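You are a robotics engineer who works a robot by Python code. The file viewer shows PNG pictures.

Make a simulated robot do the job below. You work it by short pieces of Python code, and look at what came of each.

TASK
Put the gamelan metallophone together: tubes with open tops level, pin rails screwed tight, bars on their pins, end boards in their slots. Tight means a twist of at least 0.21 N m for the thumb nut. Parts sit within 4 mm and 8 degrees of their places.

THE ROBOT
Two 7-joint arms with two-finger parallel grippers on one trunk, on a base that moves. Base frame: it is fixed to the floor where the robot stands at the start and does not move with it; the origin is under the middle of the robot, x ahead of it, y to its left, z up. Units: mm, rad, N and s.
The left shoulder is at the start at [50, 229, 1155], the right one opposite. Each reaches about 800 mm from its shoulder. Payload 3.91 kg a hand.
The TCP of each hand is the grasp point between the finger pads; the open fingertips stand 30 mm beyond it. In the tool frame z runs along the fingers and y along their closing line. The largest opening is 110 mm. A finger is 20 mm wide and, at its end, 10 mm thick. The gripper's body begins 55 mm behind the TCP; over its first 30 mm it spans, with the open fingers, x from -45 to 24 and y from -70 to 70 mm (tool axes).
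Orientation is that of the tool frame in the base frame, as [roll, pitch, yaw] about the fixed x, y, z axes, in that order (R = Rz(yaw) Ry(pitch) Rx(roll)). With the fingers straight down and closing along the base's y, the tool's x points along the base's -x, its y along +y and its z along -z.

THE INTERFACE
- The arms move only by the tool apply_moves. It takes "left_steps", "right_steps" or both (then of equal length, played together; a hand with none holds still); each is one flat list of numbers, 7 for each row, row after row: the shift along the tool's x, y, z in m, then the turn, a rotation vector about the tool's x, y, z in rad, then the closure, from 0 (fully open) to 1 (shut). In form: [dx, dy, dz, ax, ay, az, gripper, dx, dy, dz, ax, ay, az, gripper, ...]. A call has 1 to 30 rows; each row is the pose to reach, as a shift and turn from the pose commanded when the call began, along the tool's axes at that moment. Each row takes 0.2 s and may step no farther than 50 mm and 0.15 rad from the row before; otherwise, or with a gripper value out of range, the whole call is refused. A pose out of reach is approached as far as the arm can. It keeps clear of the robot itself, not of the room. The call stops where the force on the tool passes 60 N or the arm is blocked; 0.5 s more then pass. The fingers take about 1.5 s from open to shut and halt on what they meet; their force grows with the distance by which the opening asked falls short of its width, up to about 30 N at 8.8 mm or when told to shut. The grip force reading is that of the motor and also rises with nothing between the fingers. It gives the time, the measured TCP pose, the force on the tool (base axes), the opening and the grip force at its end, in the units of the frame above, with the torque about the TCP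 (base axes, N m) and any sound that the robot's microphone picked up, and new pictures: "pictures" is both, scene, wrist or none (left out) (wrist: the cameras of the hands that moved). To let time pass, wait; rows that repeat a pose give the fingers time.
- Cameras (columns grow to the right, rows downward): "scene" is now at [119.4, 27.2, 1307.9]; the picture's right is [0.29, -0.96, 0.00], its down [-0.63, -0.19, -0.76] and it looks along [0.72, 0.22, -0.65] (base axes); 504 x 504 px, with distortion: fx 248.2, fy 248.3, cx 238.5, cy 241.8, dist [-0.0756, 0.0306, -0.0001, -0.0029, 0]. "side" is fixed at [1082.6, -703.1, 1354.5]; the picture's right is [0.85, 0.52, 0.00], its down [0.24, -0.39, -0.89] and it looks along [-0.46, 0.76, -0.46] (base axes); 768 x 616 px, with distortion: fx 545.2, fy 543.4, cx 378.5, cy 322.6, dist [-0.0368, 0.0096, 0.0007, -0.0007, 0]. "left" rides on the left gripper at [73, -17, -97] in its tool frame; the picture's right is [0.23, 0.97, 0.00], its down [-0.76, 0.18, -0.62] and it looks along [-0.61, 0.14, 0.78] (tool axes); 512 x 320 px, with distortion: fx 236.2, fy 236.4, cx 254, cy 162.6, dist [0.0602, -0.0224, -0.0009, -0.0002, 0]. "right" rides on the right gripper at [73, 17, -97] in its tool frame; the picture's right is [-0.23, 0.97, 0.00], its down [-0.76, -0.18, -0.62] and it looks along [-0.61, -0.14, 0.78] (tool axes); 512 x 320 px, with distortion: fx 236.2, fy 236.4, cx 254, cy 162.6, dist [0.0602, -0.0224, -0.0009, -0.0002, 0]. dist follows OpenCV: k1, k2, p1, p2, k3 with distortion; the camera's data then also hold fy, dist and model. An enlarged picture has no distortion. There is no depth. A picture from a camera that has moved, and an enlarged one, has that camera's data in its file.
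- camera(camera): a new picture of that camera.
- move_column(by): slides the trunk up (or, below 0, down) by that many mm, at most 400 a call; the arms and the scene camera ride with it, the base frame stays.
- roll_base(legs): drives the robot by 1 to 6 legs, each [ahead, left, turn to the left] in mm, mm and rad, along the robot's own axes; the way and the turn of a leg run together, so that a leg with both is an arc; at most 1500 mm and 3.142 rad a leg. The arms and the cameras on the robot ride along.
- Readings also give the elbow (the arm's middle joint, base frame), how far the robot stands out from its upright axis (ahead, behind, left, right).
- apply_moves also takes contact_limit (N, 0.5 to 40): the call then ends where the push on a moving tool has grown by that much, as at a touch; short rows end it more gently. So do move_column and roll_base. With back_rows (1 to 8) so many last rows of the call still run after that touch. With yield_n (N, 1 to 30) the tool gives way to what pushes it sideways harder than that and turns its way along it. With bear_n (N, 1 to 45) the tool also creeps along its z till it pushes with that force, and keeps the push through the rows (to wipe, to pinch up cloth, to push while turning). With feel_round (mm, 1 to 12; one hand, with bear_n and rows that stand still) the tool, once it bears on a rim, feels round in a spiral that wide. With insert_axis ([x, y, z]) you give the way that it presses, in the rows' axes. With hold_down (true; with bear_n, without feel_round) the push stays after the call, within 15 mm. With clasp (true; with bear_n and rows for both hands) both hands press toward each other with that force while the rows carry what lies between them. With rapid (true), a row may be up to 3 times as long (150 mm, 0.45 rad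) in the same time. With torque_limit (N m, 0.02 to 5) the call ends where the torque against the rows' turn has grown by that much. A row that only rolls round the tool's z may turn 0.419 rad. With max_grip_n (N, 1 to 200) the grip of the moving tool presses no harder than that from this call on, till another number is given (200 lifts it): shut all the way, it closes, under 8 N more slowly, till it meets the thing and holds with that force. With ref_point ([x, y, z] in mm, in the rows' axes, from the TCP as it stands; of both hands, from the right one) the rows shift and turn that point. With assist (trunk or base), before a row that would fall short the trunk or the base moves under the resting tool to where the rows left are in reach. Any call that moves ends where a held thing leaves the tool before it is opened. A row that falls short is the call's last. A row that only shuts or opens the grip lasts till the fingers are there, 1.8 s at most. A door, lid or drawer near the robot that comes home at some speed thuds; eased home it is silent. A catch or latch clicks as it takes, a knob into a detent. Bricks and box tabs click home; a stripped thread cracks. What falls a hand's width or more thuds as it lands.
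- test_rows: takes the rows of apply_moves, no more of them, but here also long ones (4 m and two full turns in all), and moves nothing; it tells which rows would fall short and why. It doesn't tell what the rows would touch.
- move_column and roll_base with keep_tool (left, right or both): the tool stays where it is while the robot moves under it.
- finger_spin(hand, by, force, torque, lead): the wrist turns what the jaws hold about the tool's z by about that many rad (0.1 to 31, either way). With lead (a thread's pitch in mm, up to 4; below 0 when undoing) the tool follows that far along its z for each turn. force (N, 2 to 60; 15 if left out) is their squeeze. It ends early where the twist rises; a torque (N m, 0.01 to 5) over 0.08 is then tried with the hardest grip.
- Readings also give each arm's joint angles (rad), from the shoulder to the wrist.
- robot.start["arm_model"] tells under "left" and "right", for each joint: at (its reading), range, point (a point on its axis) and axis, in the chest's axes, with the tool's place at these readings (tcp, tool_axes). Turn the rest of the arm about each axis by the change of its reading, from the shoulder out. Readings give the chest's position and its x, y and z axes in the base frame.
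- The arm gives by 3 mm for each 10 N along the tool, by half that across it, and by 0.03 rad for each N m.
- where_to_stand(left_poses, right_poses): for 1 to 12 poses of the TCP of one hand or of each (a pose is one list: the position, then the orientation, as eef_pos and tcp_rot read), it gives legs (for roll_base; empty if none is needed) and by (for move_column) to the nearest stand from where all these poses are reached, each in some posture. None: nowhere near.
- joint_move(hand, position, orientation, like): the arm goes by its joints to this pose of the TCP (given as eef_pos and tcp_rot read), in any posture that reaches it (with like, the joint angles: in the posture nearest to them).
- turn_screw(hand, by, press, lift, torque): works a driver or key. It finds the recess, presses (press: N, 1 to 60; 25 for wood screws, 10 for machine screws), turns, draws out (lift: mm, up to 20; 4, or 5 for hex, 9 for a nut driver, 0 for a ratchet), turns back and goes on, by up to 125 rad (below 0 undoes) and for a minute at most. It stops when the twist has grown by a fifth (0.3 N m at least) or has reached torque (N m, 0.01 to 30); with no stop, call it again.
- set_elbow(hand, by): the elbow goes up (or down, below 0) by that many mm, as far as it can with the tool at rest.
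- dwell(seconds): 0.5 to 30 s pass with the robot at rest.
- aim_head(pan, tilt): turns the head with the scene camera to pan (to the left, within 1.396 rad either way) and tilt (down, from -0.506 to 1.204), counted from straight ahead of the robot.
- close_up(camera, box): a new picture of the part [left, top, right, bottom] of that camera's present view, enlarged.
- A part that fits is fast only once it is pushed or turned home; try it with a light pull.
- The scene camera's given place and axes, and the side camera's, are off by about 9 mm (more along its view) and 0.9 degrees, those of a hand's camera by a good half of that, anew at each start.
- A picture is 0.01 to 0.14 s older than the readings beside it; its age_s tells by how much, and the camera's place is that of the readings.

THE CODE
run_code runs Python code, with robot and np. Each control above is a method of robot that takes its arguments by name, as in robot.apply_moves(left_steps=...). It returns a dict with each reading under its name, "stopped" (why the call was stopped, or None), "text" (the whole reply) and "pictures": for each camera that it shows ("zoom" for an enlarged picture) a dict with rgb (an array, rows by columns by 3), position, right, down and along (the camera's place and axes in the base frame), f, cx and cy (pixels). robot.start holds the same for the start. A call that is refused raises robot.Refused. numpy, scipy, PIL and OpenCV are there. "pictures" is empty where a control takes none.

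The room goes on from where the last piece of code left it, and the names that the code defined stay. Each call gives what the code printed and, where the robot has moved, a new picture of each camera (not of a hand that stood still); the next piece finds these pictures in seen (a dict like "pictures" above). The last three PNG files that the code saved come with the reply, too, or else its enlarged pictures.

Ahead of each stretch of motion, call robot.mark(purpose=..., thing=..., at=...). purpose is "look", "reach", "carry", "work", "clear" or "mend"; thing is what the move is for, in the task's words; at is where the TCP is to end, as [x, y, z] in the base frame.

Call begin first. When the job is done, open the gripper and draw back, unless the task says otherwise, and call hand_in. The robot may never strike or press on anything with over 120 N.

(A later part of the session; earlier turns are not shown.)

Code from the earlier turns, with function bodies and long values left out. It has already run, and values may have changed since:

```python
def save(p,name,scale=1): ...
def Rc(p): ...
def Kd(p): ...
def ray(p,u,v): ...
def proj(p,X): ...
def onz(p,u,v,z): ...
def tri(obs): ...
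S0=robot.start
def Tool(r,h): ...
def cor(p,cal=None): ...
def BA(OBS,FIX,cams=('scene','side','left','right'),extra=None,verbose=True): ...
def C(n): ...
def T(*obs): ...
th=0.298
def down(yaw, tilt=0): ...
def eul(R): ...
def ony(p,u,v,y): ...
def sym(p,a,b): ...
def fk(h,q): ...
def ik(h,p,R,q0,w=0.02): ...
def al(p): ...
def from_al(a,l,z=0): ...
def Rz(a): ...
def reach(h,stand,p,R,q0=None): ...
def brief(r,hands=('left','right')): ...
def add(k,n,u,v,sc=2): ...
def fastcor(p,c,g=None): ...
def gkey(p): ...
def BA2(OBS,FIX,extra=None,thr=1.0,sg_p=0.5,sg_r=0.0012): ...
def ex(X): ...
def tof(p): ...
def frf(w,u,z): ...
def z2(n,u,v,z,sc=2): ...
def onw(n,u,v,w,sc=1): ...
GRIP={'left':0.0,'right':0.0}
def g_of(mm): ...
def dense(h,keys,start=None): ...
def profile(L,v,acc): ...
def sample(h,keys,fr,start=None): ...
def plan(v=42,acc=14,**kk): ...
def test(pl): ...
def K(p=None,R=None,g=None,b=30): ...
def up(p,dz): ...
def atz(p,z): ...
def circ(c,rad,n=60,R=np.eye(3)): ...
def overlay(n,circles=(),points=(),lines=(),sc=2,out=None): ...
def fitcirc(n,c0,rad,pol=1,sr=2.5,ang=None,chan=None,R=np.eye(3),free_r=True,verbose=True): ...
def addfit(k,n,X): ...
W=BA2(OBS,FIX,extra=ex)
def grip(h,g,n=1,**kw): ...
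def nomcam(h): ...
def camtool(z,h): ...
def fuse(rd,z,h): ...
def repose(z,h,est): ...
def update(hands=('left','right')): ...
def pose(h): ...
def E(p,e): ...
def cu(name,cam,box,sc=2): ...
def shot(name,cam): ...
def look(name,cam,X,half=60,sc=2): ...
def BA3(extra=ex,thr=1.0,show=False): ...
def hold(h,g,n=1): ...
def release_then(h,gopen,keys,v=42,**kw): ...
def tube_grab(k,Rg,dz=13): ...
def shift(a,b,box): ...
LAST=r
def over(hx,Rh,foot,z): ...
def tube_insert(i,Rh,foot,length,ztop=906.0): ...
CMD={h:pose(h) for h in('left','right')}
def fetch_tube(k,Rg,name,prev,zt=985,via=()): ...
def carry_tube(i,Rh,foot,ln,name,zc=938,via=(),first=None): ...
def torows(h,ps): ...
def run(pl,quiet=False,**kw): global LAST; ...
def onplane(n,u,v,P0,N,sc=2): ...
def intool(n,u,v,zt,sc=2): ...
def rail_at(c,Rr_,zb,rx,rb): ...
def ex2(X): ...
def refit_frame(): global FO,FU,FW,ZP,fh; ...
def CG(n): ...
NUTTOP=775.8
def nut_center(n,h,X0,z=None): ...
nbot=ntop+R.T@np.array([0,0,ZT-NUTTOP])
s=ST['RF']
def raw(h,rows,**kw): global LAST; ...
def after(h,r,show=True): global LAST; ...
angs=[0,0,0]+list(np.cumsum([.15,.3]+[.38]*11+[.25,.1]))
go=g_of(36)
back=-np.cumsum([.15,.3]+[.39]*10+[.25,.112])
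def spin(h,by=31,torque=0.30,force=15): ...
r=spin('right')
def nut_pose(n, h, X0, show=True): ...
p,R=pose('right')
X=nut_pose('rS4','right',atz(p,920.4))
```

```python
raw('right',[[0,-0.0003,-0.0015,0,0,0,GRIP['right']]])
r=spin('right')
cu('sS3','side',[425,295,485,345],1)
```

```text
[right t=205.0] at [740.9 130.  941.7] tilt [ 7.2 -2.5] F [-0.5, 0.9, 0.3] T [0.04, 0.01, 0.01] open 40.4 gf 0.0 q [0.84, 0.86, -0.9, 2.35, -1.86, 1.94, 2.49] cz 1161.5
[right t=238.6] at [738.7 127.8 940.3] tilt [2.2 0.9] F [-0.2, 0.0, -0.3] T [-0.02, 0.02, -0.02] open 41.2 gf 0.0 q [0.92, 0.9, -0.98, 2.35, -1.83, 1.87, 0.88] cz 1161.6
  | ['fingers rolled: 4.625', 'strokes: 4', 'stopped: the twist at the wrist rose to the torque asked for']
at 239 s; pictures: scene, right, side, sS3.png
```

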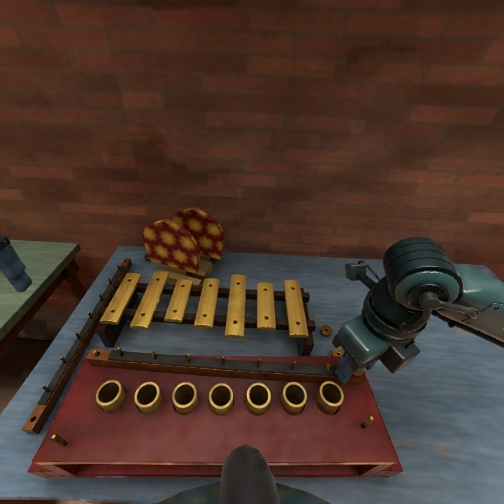

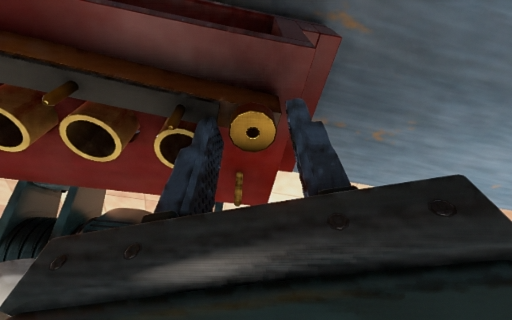

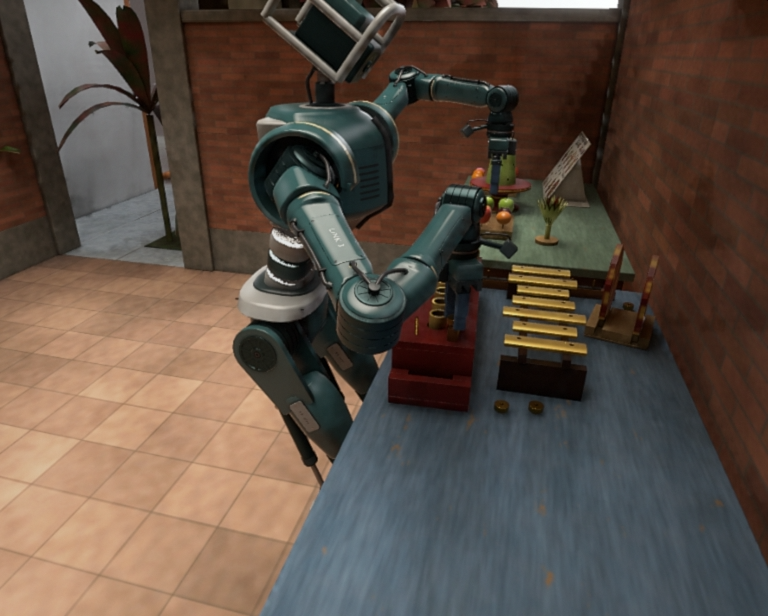

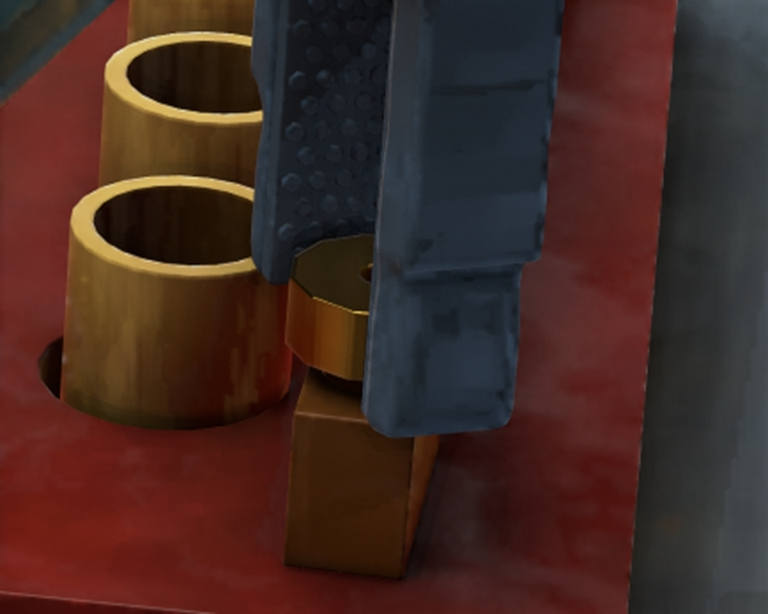

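```python
ZT=760.2
p,R=pose('right'); robot.mark(purpose='clear',thing='thumb nut',at=[815,10,1050])
yaw=np.arctan2(-R[1,0],-R[0,0]); print(yaw)
pl=plan(right=[K(up(p,45),R,b=20),K([775,80,1030],down(yaw+1.3),b=40),K([815,10,1050],down(yaw+2.6))]); test(pl); run(pl)
cu('sS4','side',[425,295,485,345],1)
cu('hB1','scene',[100,190,240,300],2)
```

```text
-2.3875561706246167
every row is in reach
[right 24 rows t=243.8] at [ 816.1   11.7 1050.5] err [1.1 1.7 0.5] rot err [ 2.2  2.9 -0. ] meas-cmd [ 1.1  1.7  0.5  2.2  2.9 -0. ] F [0.2, 0.0, -0.2] T [0.01, 0.0, 0.0] open 41.2 gf 0.1 q [1.24, 1.31, -0.92, 2.15, -1.46, 1.89, -2.17] cz 1164.2
at 244 s; pictures: scene, right, side, sS4.png, hB1.png
```

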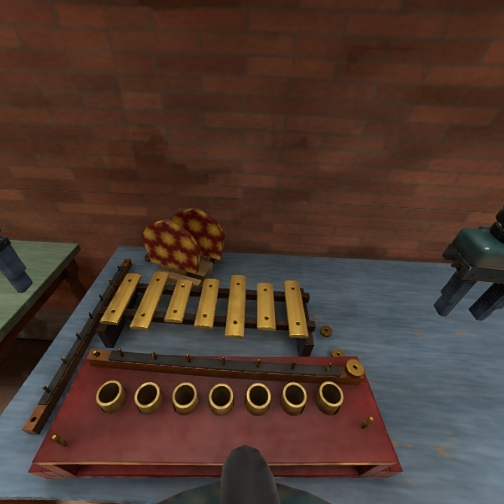

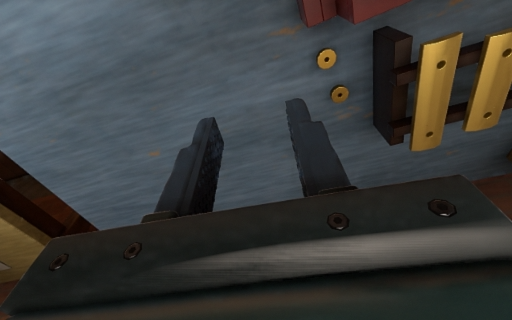

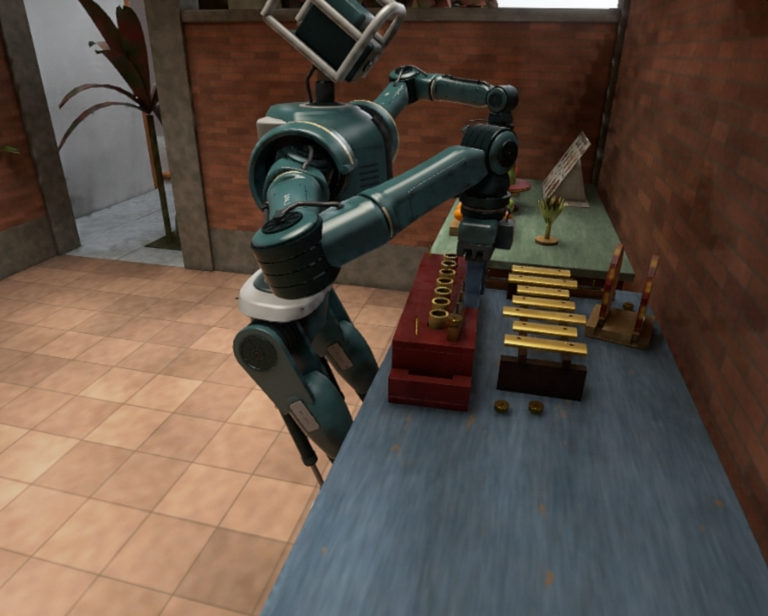

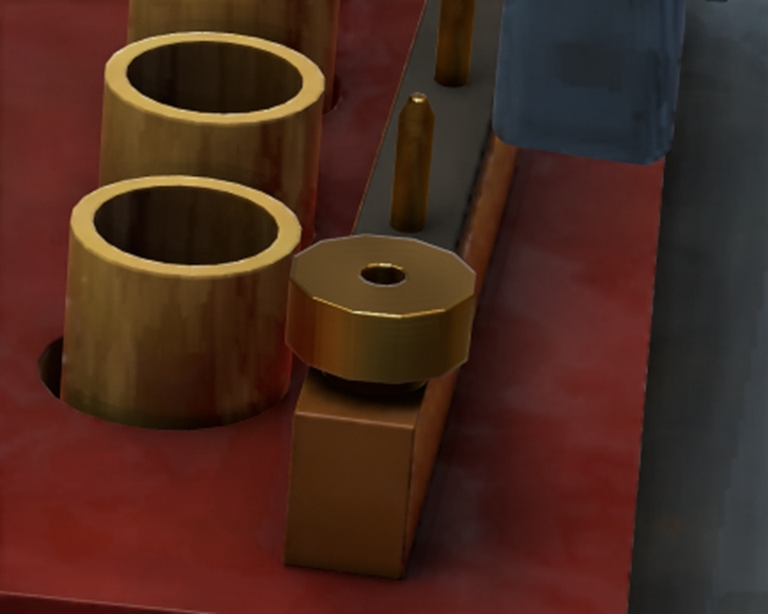

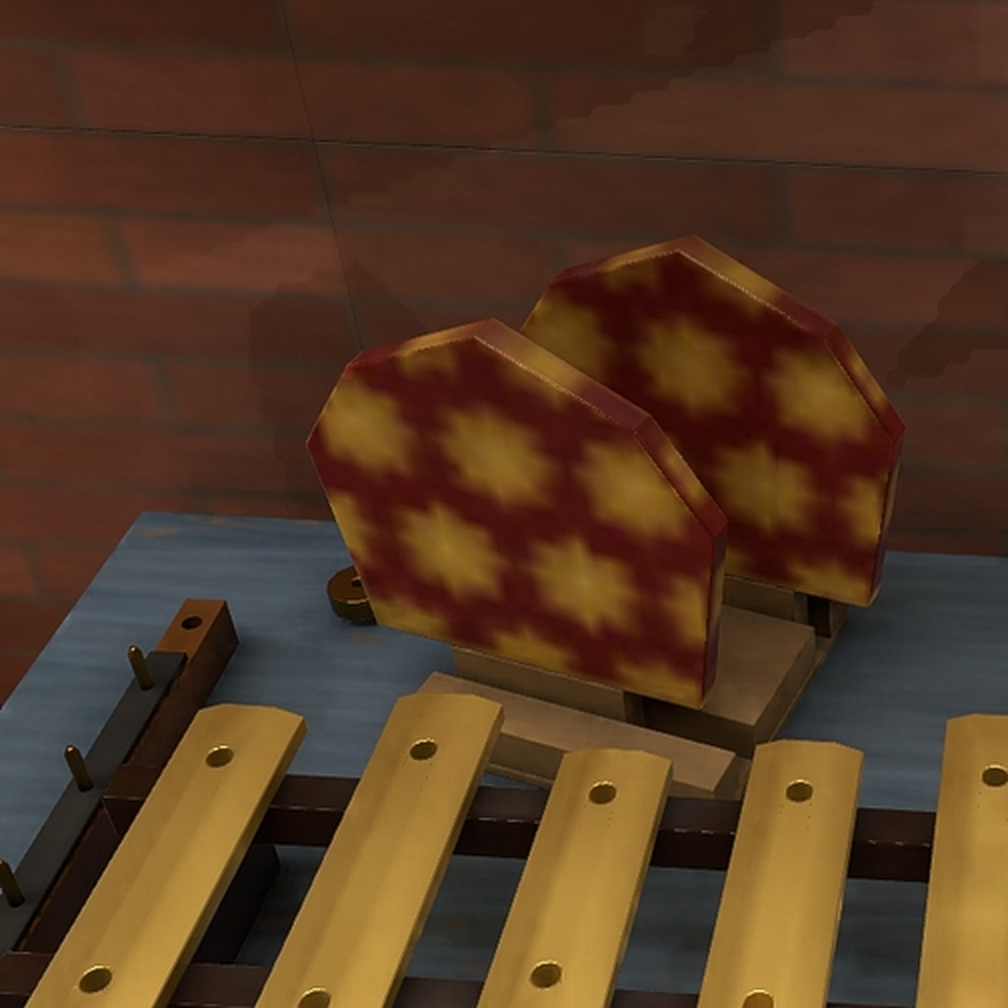

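```python
def h2(u,v): return (u+.5)/2-.5,(v+.5)/2-.5
for k,u,v in[('k1f',219,756),('k2f',424,749),('k3f',602,792),('k4f',799,791),('k1n',95,979),('k3n',546,974),('rail1F',192,622),('k5f',995,775)]: add(k,'hB1',u,v)
BA3(extra=ex2); refit_frame()
def TG(*obs): return tri([(CG(n),u,v) for n,u,v in obs])
X,e=TG(('hB1',*h2(316,141)),('h4',87,31)); print('wall',X,al(X),e)
print('table back corner',al(onz(CG('hB1'),*h2(143,512),ZT)),al(onz(CG('hB1'),*h2(1000,556),ZT)))
B={}
B['1apex_f']=TG(('hB1',*h2(474,335)),('h4',181,91),('s3',330,58)); B['1apex_b']=TG(('hB1',*h2(492,318)),('h4',189,83),('s3',354,61))
B['1Rsh_f']=TG(('hB1',*h2(632,432)),('h4',271,141),('s3',305,136)); B['1Redge_f']=TG(('hB1',*h2(713,538)),('h4',311,207),('s3',283,209))
B['1Rbot_f']=TG(('hB1',*h2(702,709)),('h4',309,316),('s3',253,363),('rG2',*h2(474,284))); B['1Rbot_b']=TG(('hB1',*h2(716,690)),('s3',277,365),('rG2',*h2(424,319)))
B['1Ledge_f']=TG(('hB1',*h2(306,443)),('h4',92,174),('l5',*h2(220,620))); B['1Lbot_f']=TG(('hB1',*h2(378,625)),('l5',*h2(235,520)),('rG2',*h2(768,455)))
B['2apex_f']=TG(('hB1',*h2(676,251)),('h4',287,60),('s3',477,103)); B['2apex_b']=TG(('hB1',*h2(694,235)),('h4',295,54),('s3',504,107))
B['2Rbot_f']=TG(('hB1',*h2(869,605)),('s3',394,425),('rG2',*h2(108,433))); B['2Redge_f']=TG(('hB1',*h2(891,442)),('s3',432,268))
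B['tenL']=TG(('hB1',*h2(453,646)),('rG2',*h2(688,374))); B['tenR']=TG(('hB1',*h2(638,695)),('rG2',*h2(532,283)))
for k,(X,e) in B.items(): print(k,X,np.round(e,1))
p,R=Tool(S0,'right')
for uv in[(417,192),(524,165),(385,62),(497,32)]:
    o,d=ray(CG('s6'),*uv); X=o+d*((p+R@[-45,0,0]-o)@R[:,0])/(d@R[:,0]); print('bump',R.T@(X-p))
print(W['nut3'],al(W['nut3']))
```

```text
rms 0.27 tool [0.4 0.4 0.3 0.5 0.5 0.7 0.2 0.2]
   stud_RF_base h3 [0.9 0.9]
   stud_LN_top h1 [ 1.2 -0.2]
   stud_LN_base s1 [0.6 1.3]
   stud_LF_base s1 [0.9 0.5]
   tubeG h9 [ 0.3 -1.2]
scene [-5.38, 5.02, 15.86] [0.47, 0.72, -1.26]
side [-5.46, -3.32, -3.06] [0.28, 0.27, -0.45]
left [2.12, -0.08, -3.43] [-0.63, -0.1, 0.31]
right [0.35, 2.61, 1.72] [-0.4, 0.04, 0.11]
wall [1059.6  761.   951.7] [1236.3  416.3  951.7] [1.785512661452065, 1.785512661452488]
table back corner [1206.9  534.6  760.2] [1208.4  111.5  760.2]
1apex_f [933.8 596.8 966.2] [0.4 0.8 0.4]
1apex_b [946.2 597.6 966.7] [0.4 0.2 0.3]
1Rsh_f [936.3 536.2 938.9] [1.9 2.1 0.6]
1Redge_f [934.8 509.2 900.4] [1.  4.3 5.1]
1Rbot_f [935.9 522.6 806.9] [1.2 1.6 1.  0.8]
1Rbot_b [948.1 522.1 807.3] [1.2 1.5 0.6]
1Ledge_f [909.4 672.1 896.5] [15.2  9.7 24.6]
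1Lbot_f [930.6 670.7 806.3] [0.2 0.5 0.3]
2apex_f [1014.4  559.6  966.3] [0.6 0.6 0.3]
2apex_b [1027.5  559.5  966.6] [0.4 0.  0.4]
2Rbot_f [1017.5  484.7  806.5] [0.5 0.5 0.6]
2Redge_f [1016.   472.6  901. ] [2.5 2.5]
tenL [935.5 640.  791.9] [6.3 6.3]
tenR [934.6 549.9 799.3] [4.2 4.2]
bump [-45.  -15.6 -61.7]
bump [-45.   13.  -61.1]
bump [-45.  -15.6 -93.9]
bump [-45.   13.8 -94.8]
[978.3 722.3 775.7] [1147.3  403.2  775.7]
at 244 s; pictures: none, as the robot has not moved
```

```python
print('green foot',al(onz(CG('scene0') if 0 else C('scene0'),82,372,10)),'blue foot',al(onz(C('scene0'),133,370,10)))
for z in(700,760): print('green corner',al(onz(C('left0'),507,80,z)),al(onz(C('sceneC'),75,245,z)))
def base_now():
    x,y,hd=LAST['robot x, y, heading']; return np.array([x,y]),hd
def leg_to(xy,hd):
    c,h0=base_now(); t=hd-h0; d=Rz(-h0)[:2,:2]@(np.array(xy[:2])-c)
    if abs(t)<1e-4: return [float(d[0]),float(d[1]),0.0]
    V=np.array([[np.sin(t),-(1-np.cos(t))],[1-np.cos(t),np.sin(t)]])/t; a=np.linalg.solve(V,d); return [float(a[0]),float(a[1]),float(t)]
stN=(346,404,th-1.2,1164); print(leg_to(from_al(*stN[:2]),stN[2]))
n3=W['nut3']; Rn=down(-np.pi/2)
def tochest(stand,p,R):
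    a,l,hd,cz=stand; Rb=Rz(hd); return Rb.T@(np.array(p,float)-from_al(a,l,cz)),Rb.T@R
def toworld(stand,p): a,l,hd,cz=stand; return np.array(p)@Rz(hd).T+from_al(a,l,cz)
for q0 in([1.3,0.9,-1.4,0.6,1.5,-1.3,2.0],[1.3,0.9,-1.4,0.6,-1.6,1.3,-1.0]):
    for p in(atz(n3,796),atz(n3,900),[930,750,1040]): print(reach('left',stN,p,Rn,np.array(q0)))
qa=np.array(LAST['left_joint angles'])
for q0 in([1.3,0.9,-1.4,0.9,1.5,-1.3,1.0],[1.8,0.9,-1.4,0.9,1.5,-1.3,1.0]):
    qb,e=ik('left',*tochest(stN,[930,750,1040],Rn),np.array(q0)); print(qb.round(2).tolist(),e)
    for s_ in np.linspace(0,1,7):
        pp,RR,pts=fk('left',qa+(qb-qa)*s_); print('  ',al(toworld(stN,pp)),'elbow',al(toworld(stN,pts[3])),'tool z',RR[:,2].round(2))
```

```text
green foot [618.3 740.2  10. ] blue foot [635.5 490.3  10. ]
green corner [596.5 726.  700. ] [1275.8  751.9  700. ]
green corner [569.2 664.8 760. ] [1204.8  685.9  760. ]
[-252.12415456230823, 247.78560211996964, -1.2489999999999999]
(598, np.float64(0.0), [0.77, 1.31, -1.26, 0.55, 1.89, -1.17, -1.53], [123.0, 524.0, -66.0])
(576, np.float64(0.0), [1.17, 1.52, -1.46, 0.82, 1.75, -1.35, -1.39], [84.0, 538.0, -12.0])
(536, np.float64(0.0), [1.38, 1.76, -1.21, 1.14, 1.53, -1.74, -1.29], [11.0, 537.0, 15.0])
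(598, np.float64(40.0), [-1.13, 2.07, -0.51, 1.02, -2.84, -0.66, -2.02], [185.0, 505.0, 44.0])
(576, np.float64(0.0), [-1.09, 2.16, -0.67, 0.82, -2.84, -1.04, -1.92], [202.0, 493.0, 61.0])
(536, np.float64(0.0), [-0.62, 2.41, -1.15, 1.14, -2.79, -1.15, -2.07], [184.0, 450.0, 172.0])
[1.38, 1.76, -1.21, 1.14, 1.53, -1.75, -1.29] 0.0005862703618626908
   [ 824.6  192.5 1065.5] elbow [ 864.5  490.4 1272. ] tool z [ 0. -0. -1.]
   [ 903.1  216.  1088.9] elbow [ 857.8  522.2 1270.2] tool z [ 0.1  0.1 -1. ]
   [ 971.2  257.  1103. ] elbow [ 852.3  549.7 1259.4] tool z [ 0.1  0.1 -1. ]
   [1025.8  307.5 1103.6] elbow [ 848.5  570.9 1242. ] tool z [ 0.1  0.1 -1. ]
   [1065.9  359.1 1090.5] elbow [ 847.   584.3 1220.7] tool z [ 0.1  0.1 -1. ]
   [1092.8  405.6 1067.4] elbow [ 847.7  589.9 1198.6] tool z [ 0.   0.1 -1. ]
   [1109.2  443.9 1040. ] elbow [ 850.4  588.2 1178.6] tool z [-0.  0. -1.]
[1.66, 1.75, -1.4, 1.14, 1.44, -1.8, -1.3] 0.0005747379830833274
   [ 824.6  192.5 1065.5] elbow [ 864.5  490.4 1272. ] tool z [ 0. -0. -1.]
   [ 908.4  220.2 1094.1] elbow [ 856.5  526.9 1270. ] tool z [ 0.1  0.1 -1. ]
   [ 978.7  266.8 1110.6] elbow [ 850.1  557.7 1256.2] tool z [ 0.1  0.1 -1. ]
   [1032.5  321.  1109.8] elbow [ 846.2  579.6 1234.4] tool z [ 0.1  0.1 -1. ]
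   [1070.2  372.1 1093.3] elbow [ 845.5  591.1 1209. ] tool z [ 0.1  0.1 -1. ]
   [1094.5  413.5 1067.3] elbow [ 847.7  592.5 1184.2] tool z [ 0.1  0.1 -1. ]
   [1109.2  443.9 1040. ] elbow [ 852.3  585.5 1164.1] tool z [-0.  0. -1.]
at 244 s; pictures: none, as the robot has not moved
```

```python
robot.mark(purpose='reach',thing='thumb nut',at=atz(n3,796).tolist())
r=robot.roll_base(legs=[leg_to(from_al(*stN[:2]),stN[2])]); after(None,r); c,hd=base_now(); print(al(np.r_[c,0]),hd,stN)
```

```text
[left t=251.6] at [ 727.1  437.1 1064.8] tilt [ 0.1 -0.4] F [-0.2, -0.1, -0.6] T [0.01, 0.02, -0.01] open 110.1 gf 0.0 q [-0.34, 1.94, 0.44, 2.01, 1.92, -1.49, 0.57] cz 1163.3
[right t=251.6] at [ 191.2   -8.2 1051.4] tilt [-0.3  0.1] F [-0.4, 0.2, 0.0] T [0.0, 0.01, -0.02] open 41.2 gf 0.1 q [1.24, 1.31, -0.92, 2.15, -1.46, 1.89, -2.17] cz 1163.3
  | ['stops so far: 1', "stopped in leg 1: the robot was blocked (the scanner: something stands in the base's way); the commanded pose is now the measured one"]
[335.4 387.2   0. ] -0.851 (346, 404, -0.9019999999999999, 1164)
at 252 s; pictures: scene, right, left, side
```

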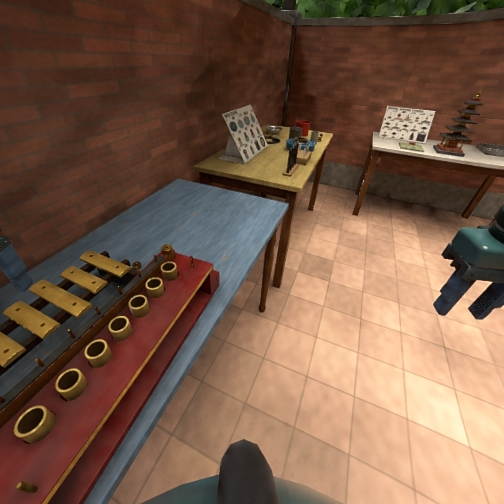

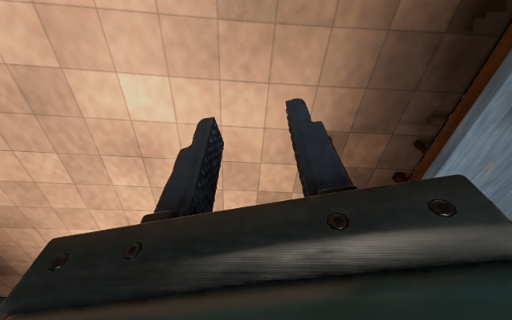

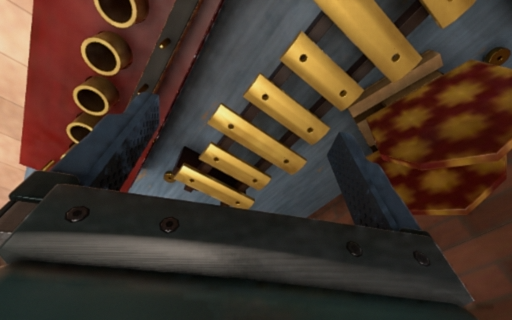

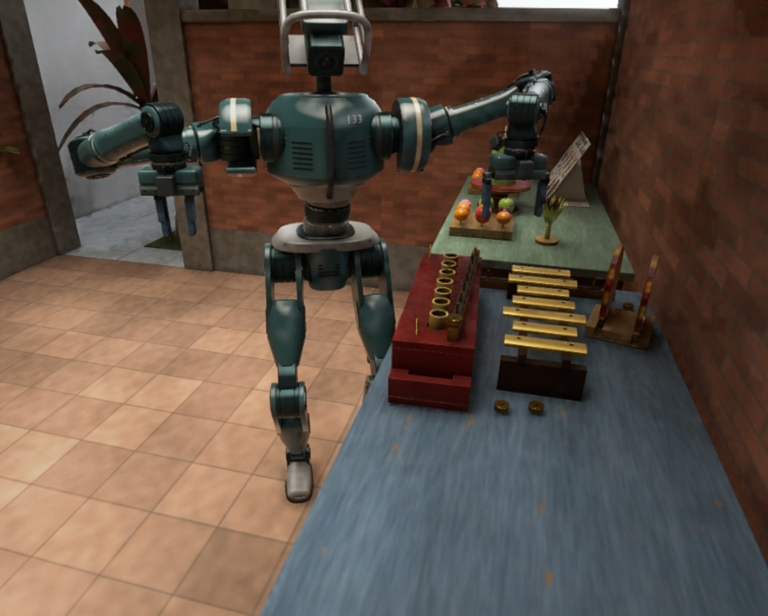

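```python
def stand_now():
    c,hd=base_now(); a=al(np.r_[c,0]); return (a[0],a[1],hd,LAST['chest position'][2])
st=stand_now(); st2=st[:3]+(st[3]-60,)
pH=np.array([945,742,1070.])
qa=np.array(LAST['left_joint angles'])
qb,e=ik('left',*tochest(st,pH,Rn),np.array([1.45,1.3,-1.4,0.9,1.5,-1.5,-1.3])); print(qb.round(2).tolist(),e)
for s_ in np.linspace(0,1,7):
    pp,RR,pts=fk('left',qa+(qb-qa)*s_); print('  ',al(toworld(st,pp)),'elbow',al(toworld(st,pts[3])),'tool z',RR[:,2].round(2))
for z in(1010,900,796): print(reach('left',st2,atz(n3,z),Rn,qb))
r=robot.joint_move(hand='left',position=pH.tolist(),orientation=eul(Rn),like=qb.tolist()); after('left',r)
```

```text
[1.63, 1.56, -1.23, 0.92, 1.32, -1.89, -1.41] 0.00013065874514844162
   [ 824.2  200.3 1064.8] elbow [ 848.8  499.9 1271.3] tool z [ 0. -0. -1.]
   [ 917.4  230.5 1097.3] elbow [ 841.8  536.9 1260.5] tool z [ 0.1  0.1 -1. ]
   [ 992.   279.9 1112.7] elbow [ 838.   562.3 1239. ] tool z [ 0.1  0.1 -1. ]
   [1046.3  332.  1108.9] elbow [ 838.3  574.  1213.1] tool z [ 0.1  0.1 -1. ]
   [1083.   375.4 1093. ] elbow [ 842.4  572.2 1189.8] tool z [ 0.1  0.1 -1. ]
   [1106.5  407.1 1076.6] elbow [ 849.   560.2 1174.6] tool z [ 0.1  0.  -1. ]
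   [1121.2  431.8 1070. ] elbow [ 856.2  542.8 1171.3] tool z [ 0. -0. -1.]
(591, np.float64(0.0), [1.7, 1.38, -1.24, 0.64, 1.2, -1.86, -1.5], [126.0, 530.0, 17.0])
(584, np.float64(0.0), [1.35, 1.45, -1.35, 0.74, 1.55, -1.55, -1.44], [105.0, 535.0, -8.0])
(595, np.float64(0.0), [1.01, 1.34, -1.32, 0.59, 1.75, -1.31, -1.51], [127.0, 527.0, -43.0])
[left t=255.7] at [ 944.9  742.7 1069.7] tilt [ 1.9 -2.8] F [0.0, -0.9, -1.0] T [0.01, 0.05, 0.03] open 110.1 gf 0.1 q [1.1, 1.55, -0.69, 0.91, 1.3, -1.89, -1.4] cz 1167.0
  | ['stops so far: 1']
at 256 s; pictures: scene, left, side
```

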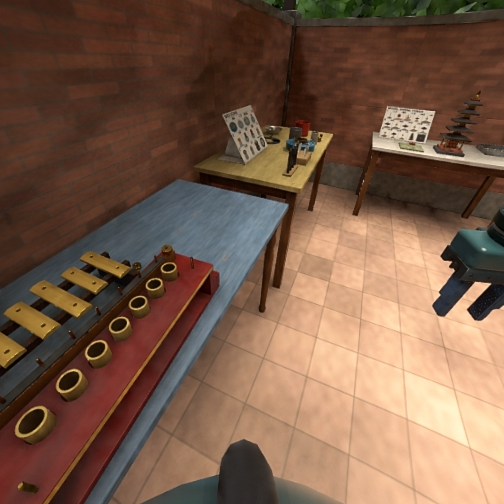

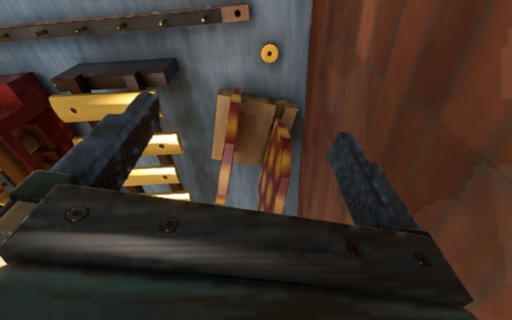

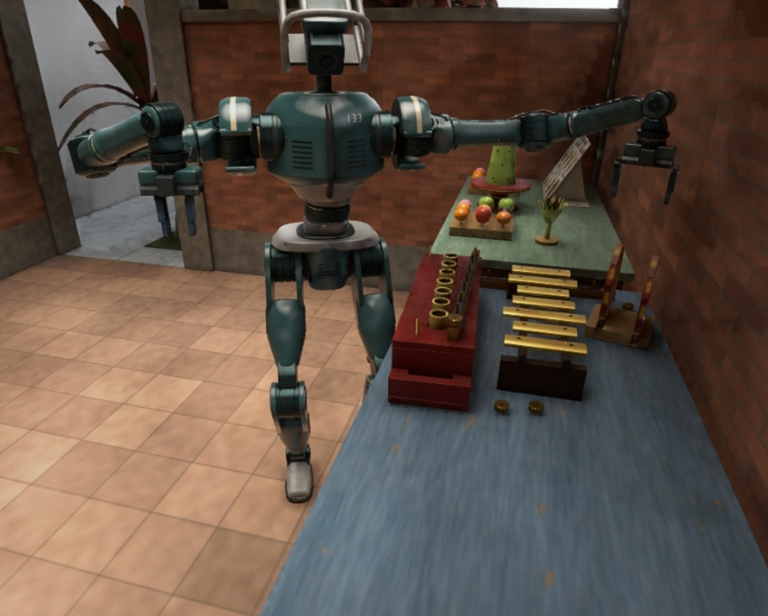

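```python
cu('lN1','left',[190,0,430,150]); cu('lN2','left',[0,0,260,160]); cu('lN3','left',[190,70,330,220])
```

```text
at 256 s; pictures: lN1.png, lN2.png, lN3.png
```

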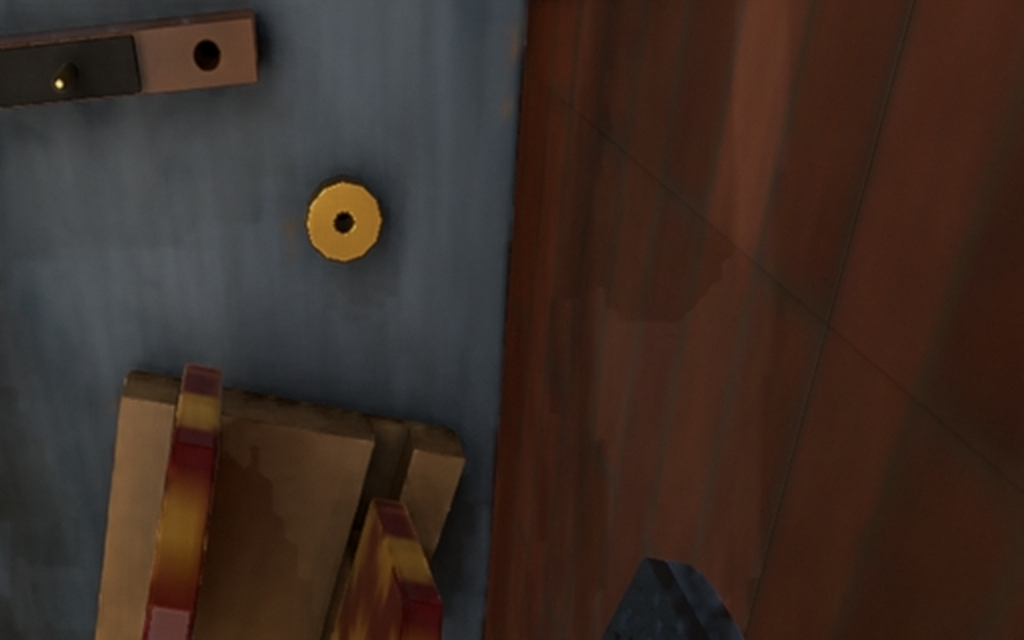

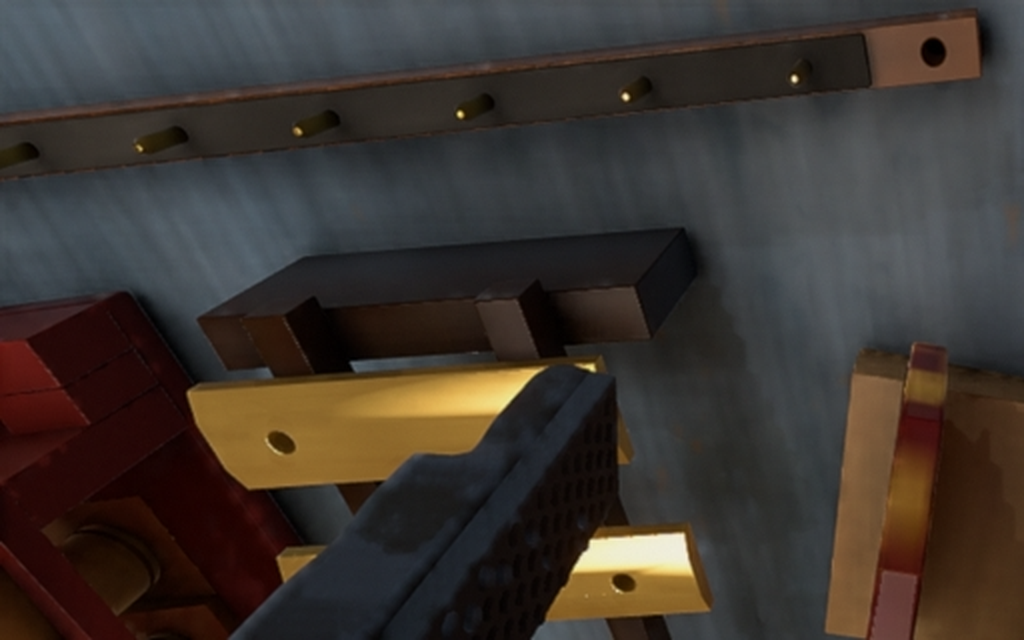

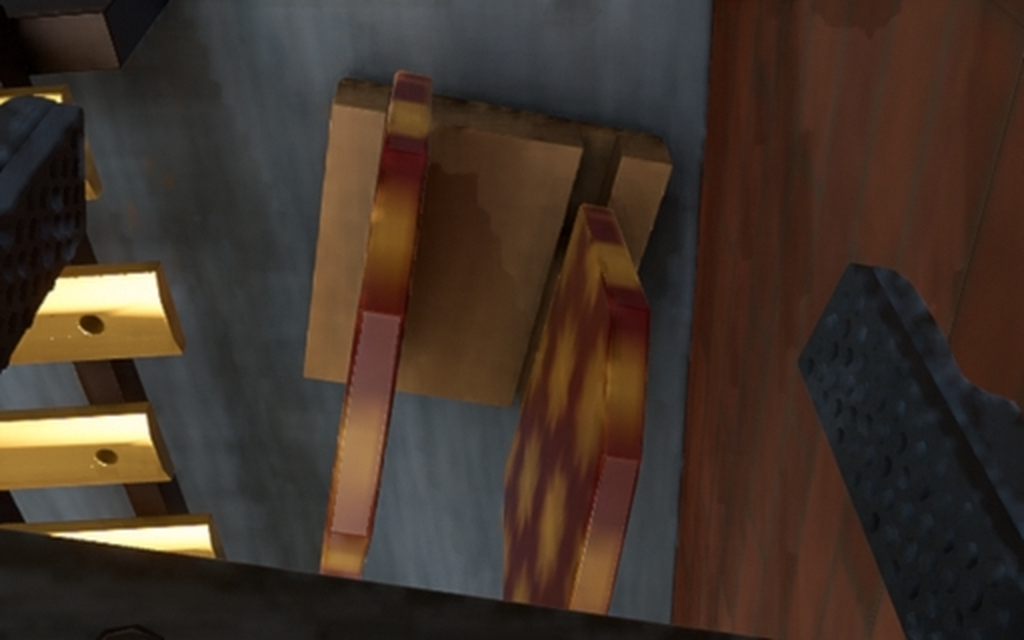

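```python
for k,n,u,v in[('nut3','lN1',344,222),('rail1F','lN1',207,55),('k1n','lN2',280,442),('k2f','lN3',91,324),('k3f','lN3',105,457)]: add(k,n,u,v)
BA3(extra=ex2); refit_frame(); n3=W['nut3']; print(n3)
X,e=TG(('hB1',*h2(316,141)),('h4',87,31),('lN1',*h2(829,325))); print('wall',X,al(X),e)
B['1Ledge_f']=TG(('hB1',*h2(306,443)),('h4',92,174),('lN3',*h2(381,150))); B['1Lsh_f']=TG(('hB1',*h2(343,370)),('h4',109,124),('lN3',*h2(360,313))); 
B['1apex_f']=TG(('hB1',*h2(474,335)),('h4',181,91),('s3',330,58),('lN3',*h2(326,533)))
for k in('1Ledge_f','1Lsh_f','1apex_f'): print(k,B[k])
print('1Ledge_b',z2('lN3',428,150,901),'2Ledge',z2('lN3',607,303,901),z2('lN3',649,306,901),'stand',z2('lN3',582,147,785),z2('lN3',332,105,785))
V=np.array([z2('lN1',u,v,775.5) for u,v in[(343,181),(363,186),(377,202),(382,223),(376,244),(361,258),(342,263),(323,257),(311,241),(306,220),(311,201),(325,186)]]); cV=V.mean(0); ang=np.arctan2(V[:,1]-cV[1],V[:,0]-cV[0]); print(cV,np.angle(np.exp(12j*ang).mean())/12,abs(np.exp(12j*ang).mean()))
```

```text
rms 0.27 tool [0.4 0.4 0.4 0.7 0.5 0.7 0.2 0.2]
   stud_RF_base h3 [0.9 0.9]
   stud_LN_top h1 [ 1.2 -0.3]
   stud_LN_base s1 [0.6 1.3]
   stud_LF_base s1 [0.9 0.5]
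   tubeG h9 [ 0.3 -1.2]
scene [-5.3, 4.99, 15.89] [0.45, 0.71, -1.26]
side [-5.24, -3.14, -2.96] [0.29, 0.26, -0.45]
left [2.12, 0.01, -3.6] [-0.63, -0.08, 0.31]
right [0.34, 2.59, 1.78] [-0.39, 0.04, 0.11]
[978.1 722.5 775.5]
wall [1065.4  766.8  948. ] [1243.6  420.2  948. ] [1.409879094753407, 2.5257715382718313, 1.3831570018530774]
1Ledge_f (array([930.3, 683.2, 896.7]), [0.6927524086797744, 0.7971873026979438, 0.40742237993768304])
1Lsh_f (array([930.6, 656.3, 937.8]), [0.6085669769594396, 2.1092839402095582, 2.1383137369118645])
1apex_f (array([933.4, 596.3, 966.5]), [0.5597920108686598, 0.8911558166907666, 0.41700607347707364, 0.5427276453923403])
1Ledge_b [942.6 688.9 901. ] 2Ledge [1008.   649.9  901. ] [1021.4  651.8  901. ] stand [1009.5  648.1  785. ] [907.8 643.3 785. ]
[976.9 722.9 775.5] 0.22053779470490334 0.9508595364531007
at 256 s; pictures: none, as the robot has not moved
```

```python
r=robot.move_column(by=-62); after(None,r)
Rn=down(-1.59)
pl=plan(v=30,left=[K([975,730,945],Rn,g_of(42),b=40),K([978.1,724,900],b=0)]); test(pl)
test({'left':pl['left']+[(atz(n3,830),Rn,g_of(42)),(atz(n3,796),Rn,g_of(42))]})
```

```text
[left t=257.1] at [ 944.9  742.2 1008.3] tilt [ 2.1 -3.4] F [0.3, 0.6, 0.5] T [-0.01, -0.01, 0.01] open 110.1 gf 0.1 q [1.09, 1.55, -0.68, 0.91, 1.31, -1.88, -1.4] cz 1105.4
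[right t=257.1] at [191.2  -8.1 988.2] tilt [-0.3 -0.1] F [-0.6, -0.1, -0.1] T [-0.02, 0.0, -0.01] open 41.2 gf 0.1 q [1.23, 1.31, -0.92, 2.15, -1.46, 1.88, -2.18] cz 1105.4
  | ['stops so far: 1']
every row is in reach
every row is in reach
at 257 s; pictures: scene, right, left, side
```

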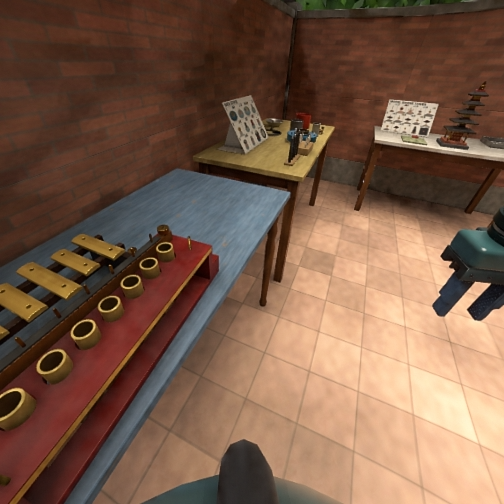

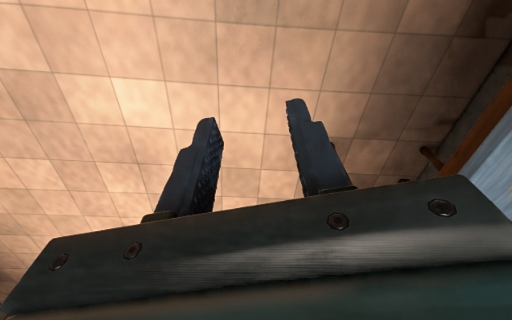

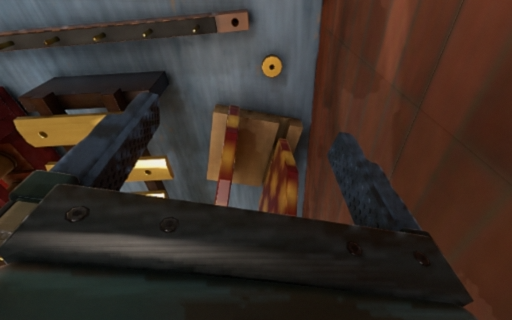

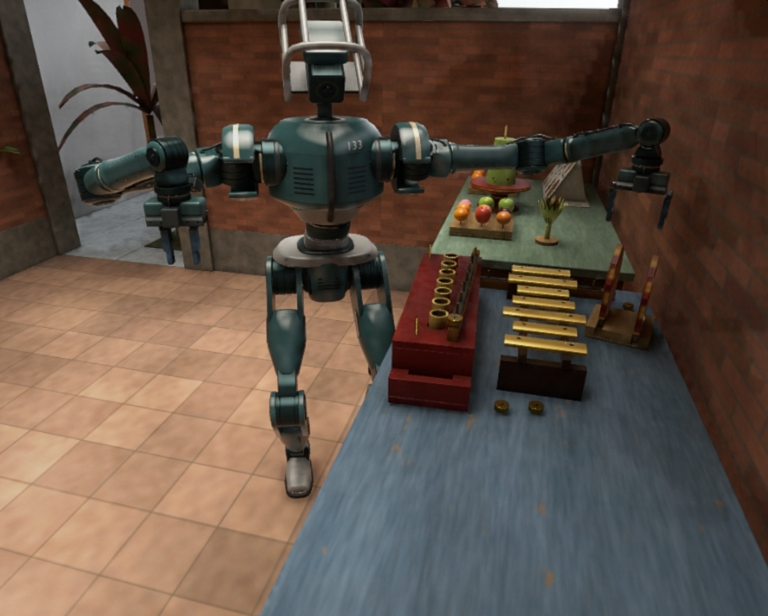

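```python
pl=plan(v=28,acc=10,left=[K([974,731,940],Rn,g_of(42),b=50),K([978.1,724,850],b=0)]); run(pl)
cu('sN3','side',[590,230,690,350],1); look('lN4','left',n3,half=50)
```

```text
[left 9 rows t=259.3] at [977.5 723.  849.2] err [-0.6 -1.  -0.8] rot err [ 0.9  5.  -1.4] meas-cmd [-0.6 -1.  -0.8  0.9  5.  -1.4] F [0.2, 0.0, 0.7] T [-0.02, -0.01, 0.01] open 41.8 gf 0.0 q [0.81, 1.37, -0.75, 0.67, 1.43, -1.51, -1.49] cz 1105.4
  | ['stops so far: 1']
at 259 s; pictures: scene, left, side, sN3.png, lN4.png
```

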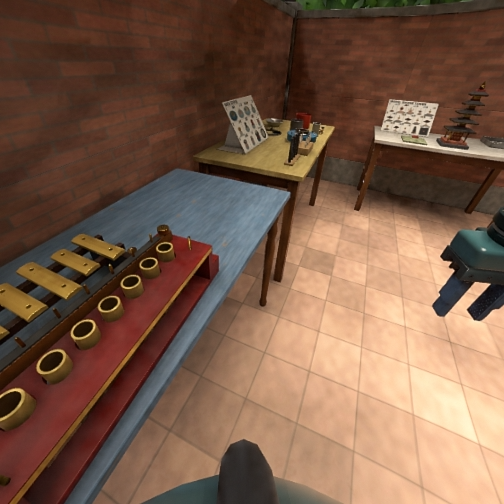

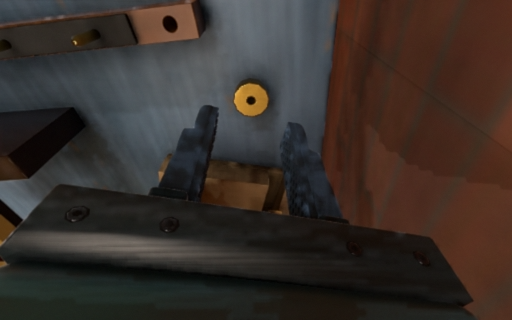

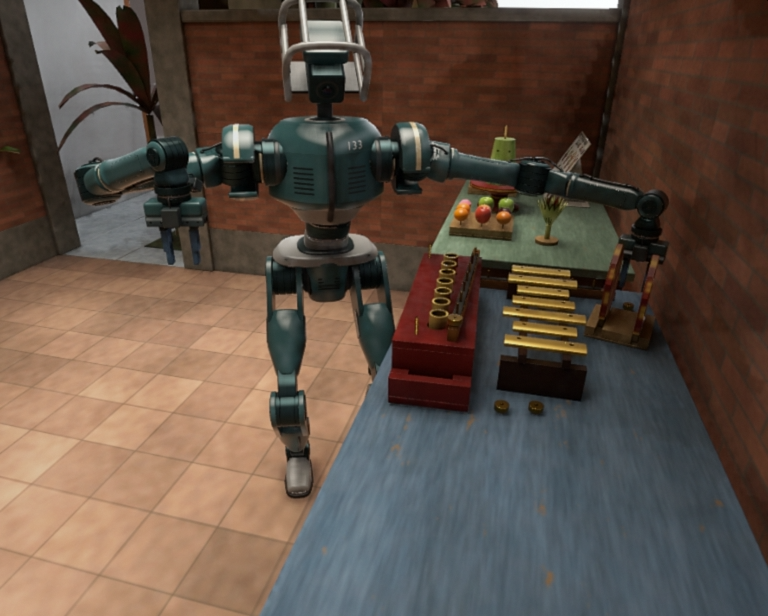

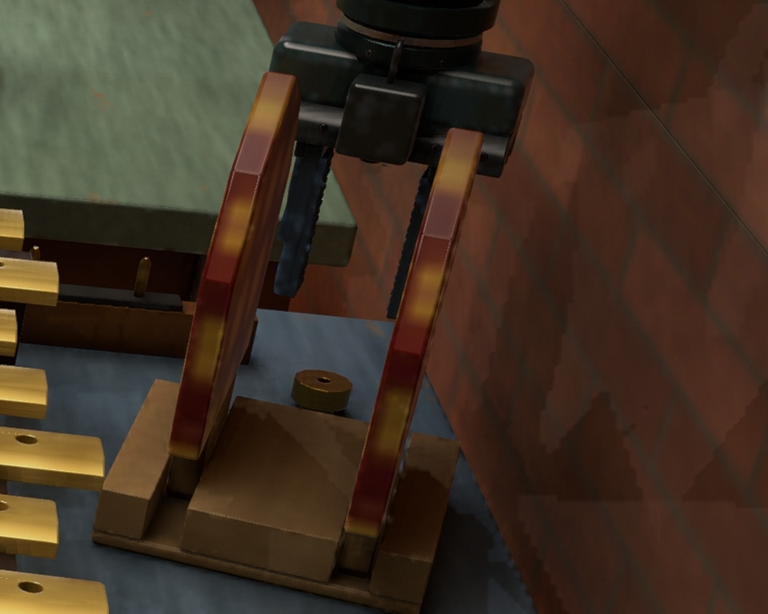

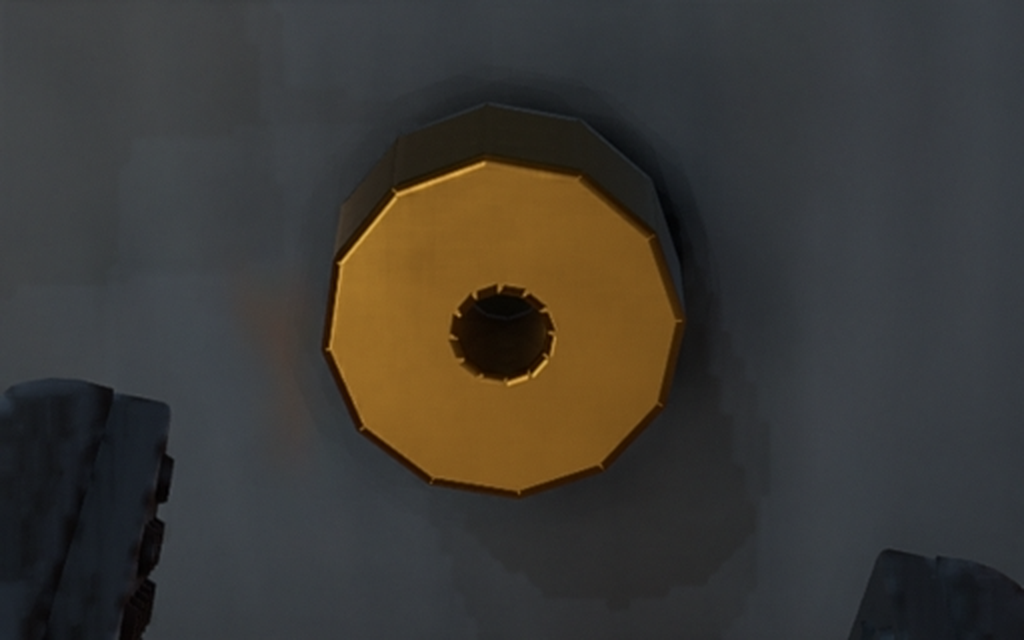

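```python
X=z2('lN4',502,335,NUTTOP); print(X-n3); add('nut3','lN4',502,335)
tgt=atz(X,796.5); g=GRIP['left']
r=run({'left':[(atz(X+[0,0.5,0],835),Rn,g),(atz(X,815),Rn,g),(atz(X,802),Rn,g),(tgt,Rn,g)]},contact_limit=4)
if not r['stopped']:
    grip('left',1.0); p,R=pose('left'); X=nut_pose('lN5','left',atz(p,NUTTOP)); ntop=R.T@(X-p); print(ntop.round(2).tolist())
```

```text
[-0.8 -1.2  0.3]
[left 4 rows t=261.8] at [976.2 723.9 796.7] err [-1.2  2.5  0.2] rot err [ 6.3 -1.1 -0.4] meas-cmd [-1.6  1.8 -0.4  6.9  2.6 -1.4] F [0.4, -0.1, 0.9] T [0.01, 0.01, -0.01] open 41.8 gf 0.0 q [0.72, 1.3, -0.75, 0.6, 1.46, -1.39, -1.52] cz 1105.4
  | ['stops so far: 1']
[left 1 rows t=262.3] at [976.1 724.  796.7] err [-0.1  0.1 -0. ] rot err [ 0.1  0.1 -0. ] meas-cmd [-1.3  1.4 -0.3  5.3  2.1 -1.1] F [-0.7, 0.5, 0.3] T [0.02, 0.0, -0.02] open 25.0 gf 29.8 q [0.72, 1.3, -0.75, 0.6, 1.46, -1.39, -1.52] cz 1105.4
  | ['stops so far: 1']
  fit lN5: [975.89, 723.46, 775.8] d=[-0.0, -0.0] r=3.83 inl=68/72
[-0.64, -0.2, 20.92]
at 262 s; pictures: scene, left, side, lN5.png
```

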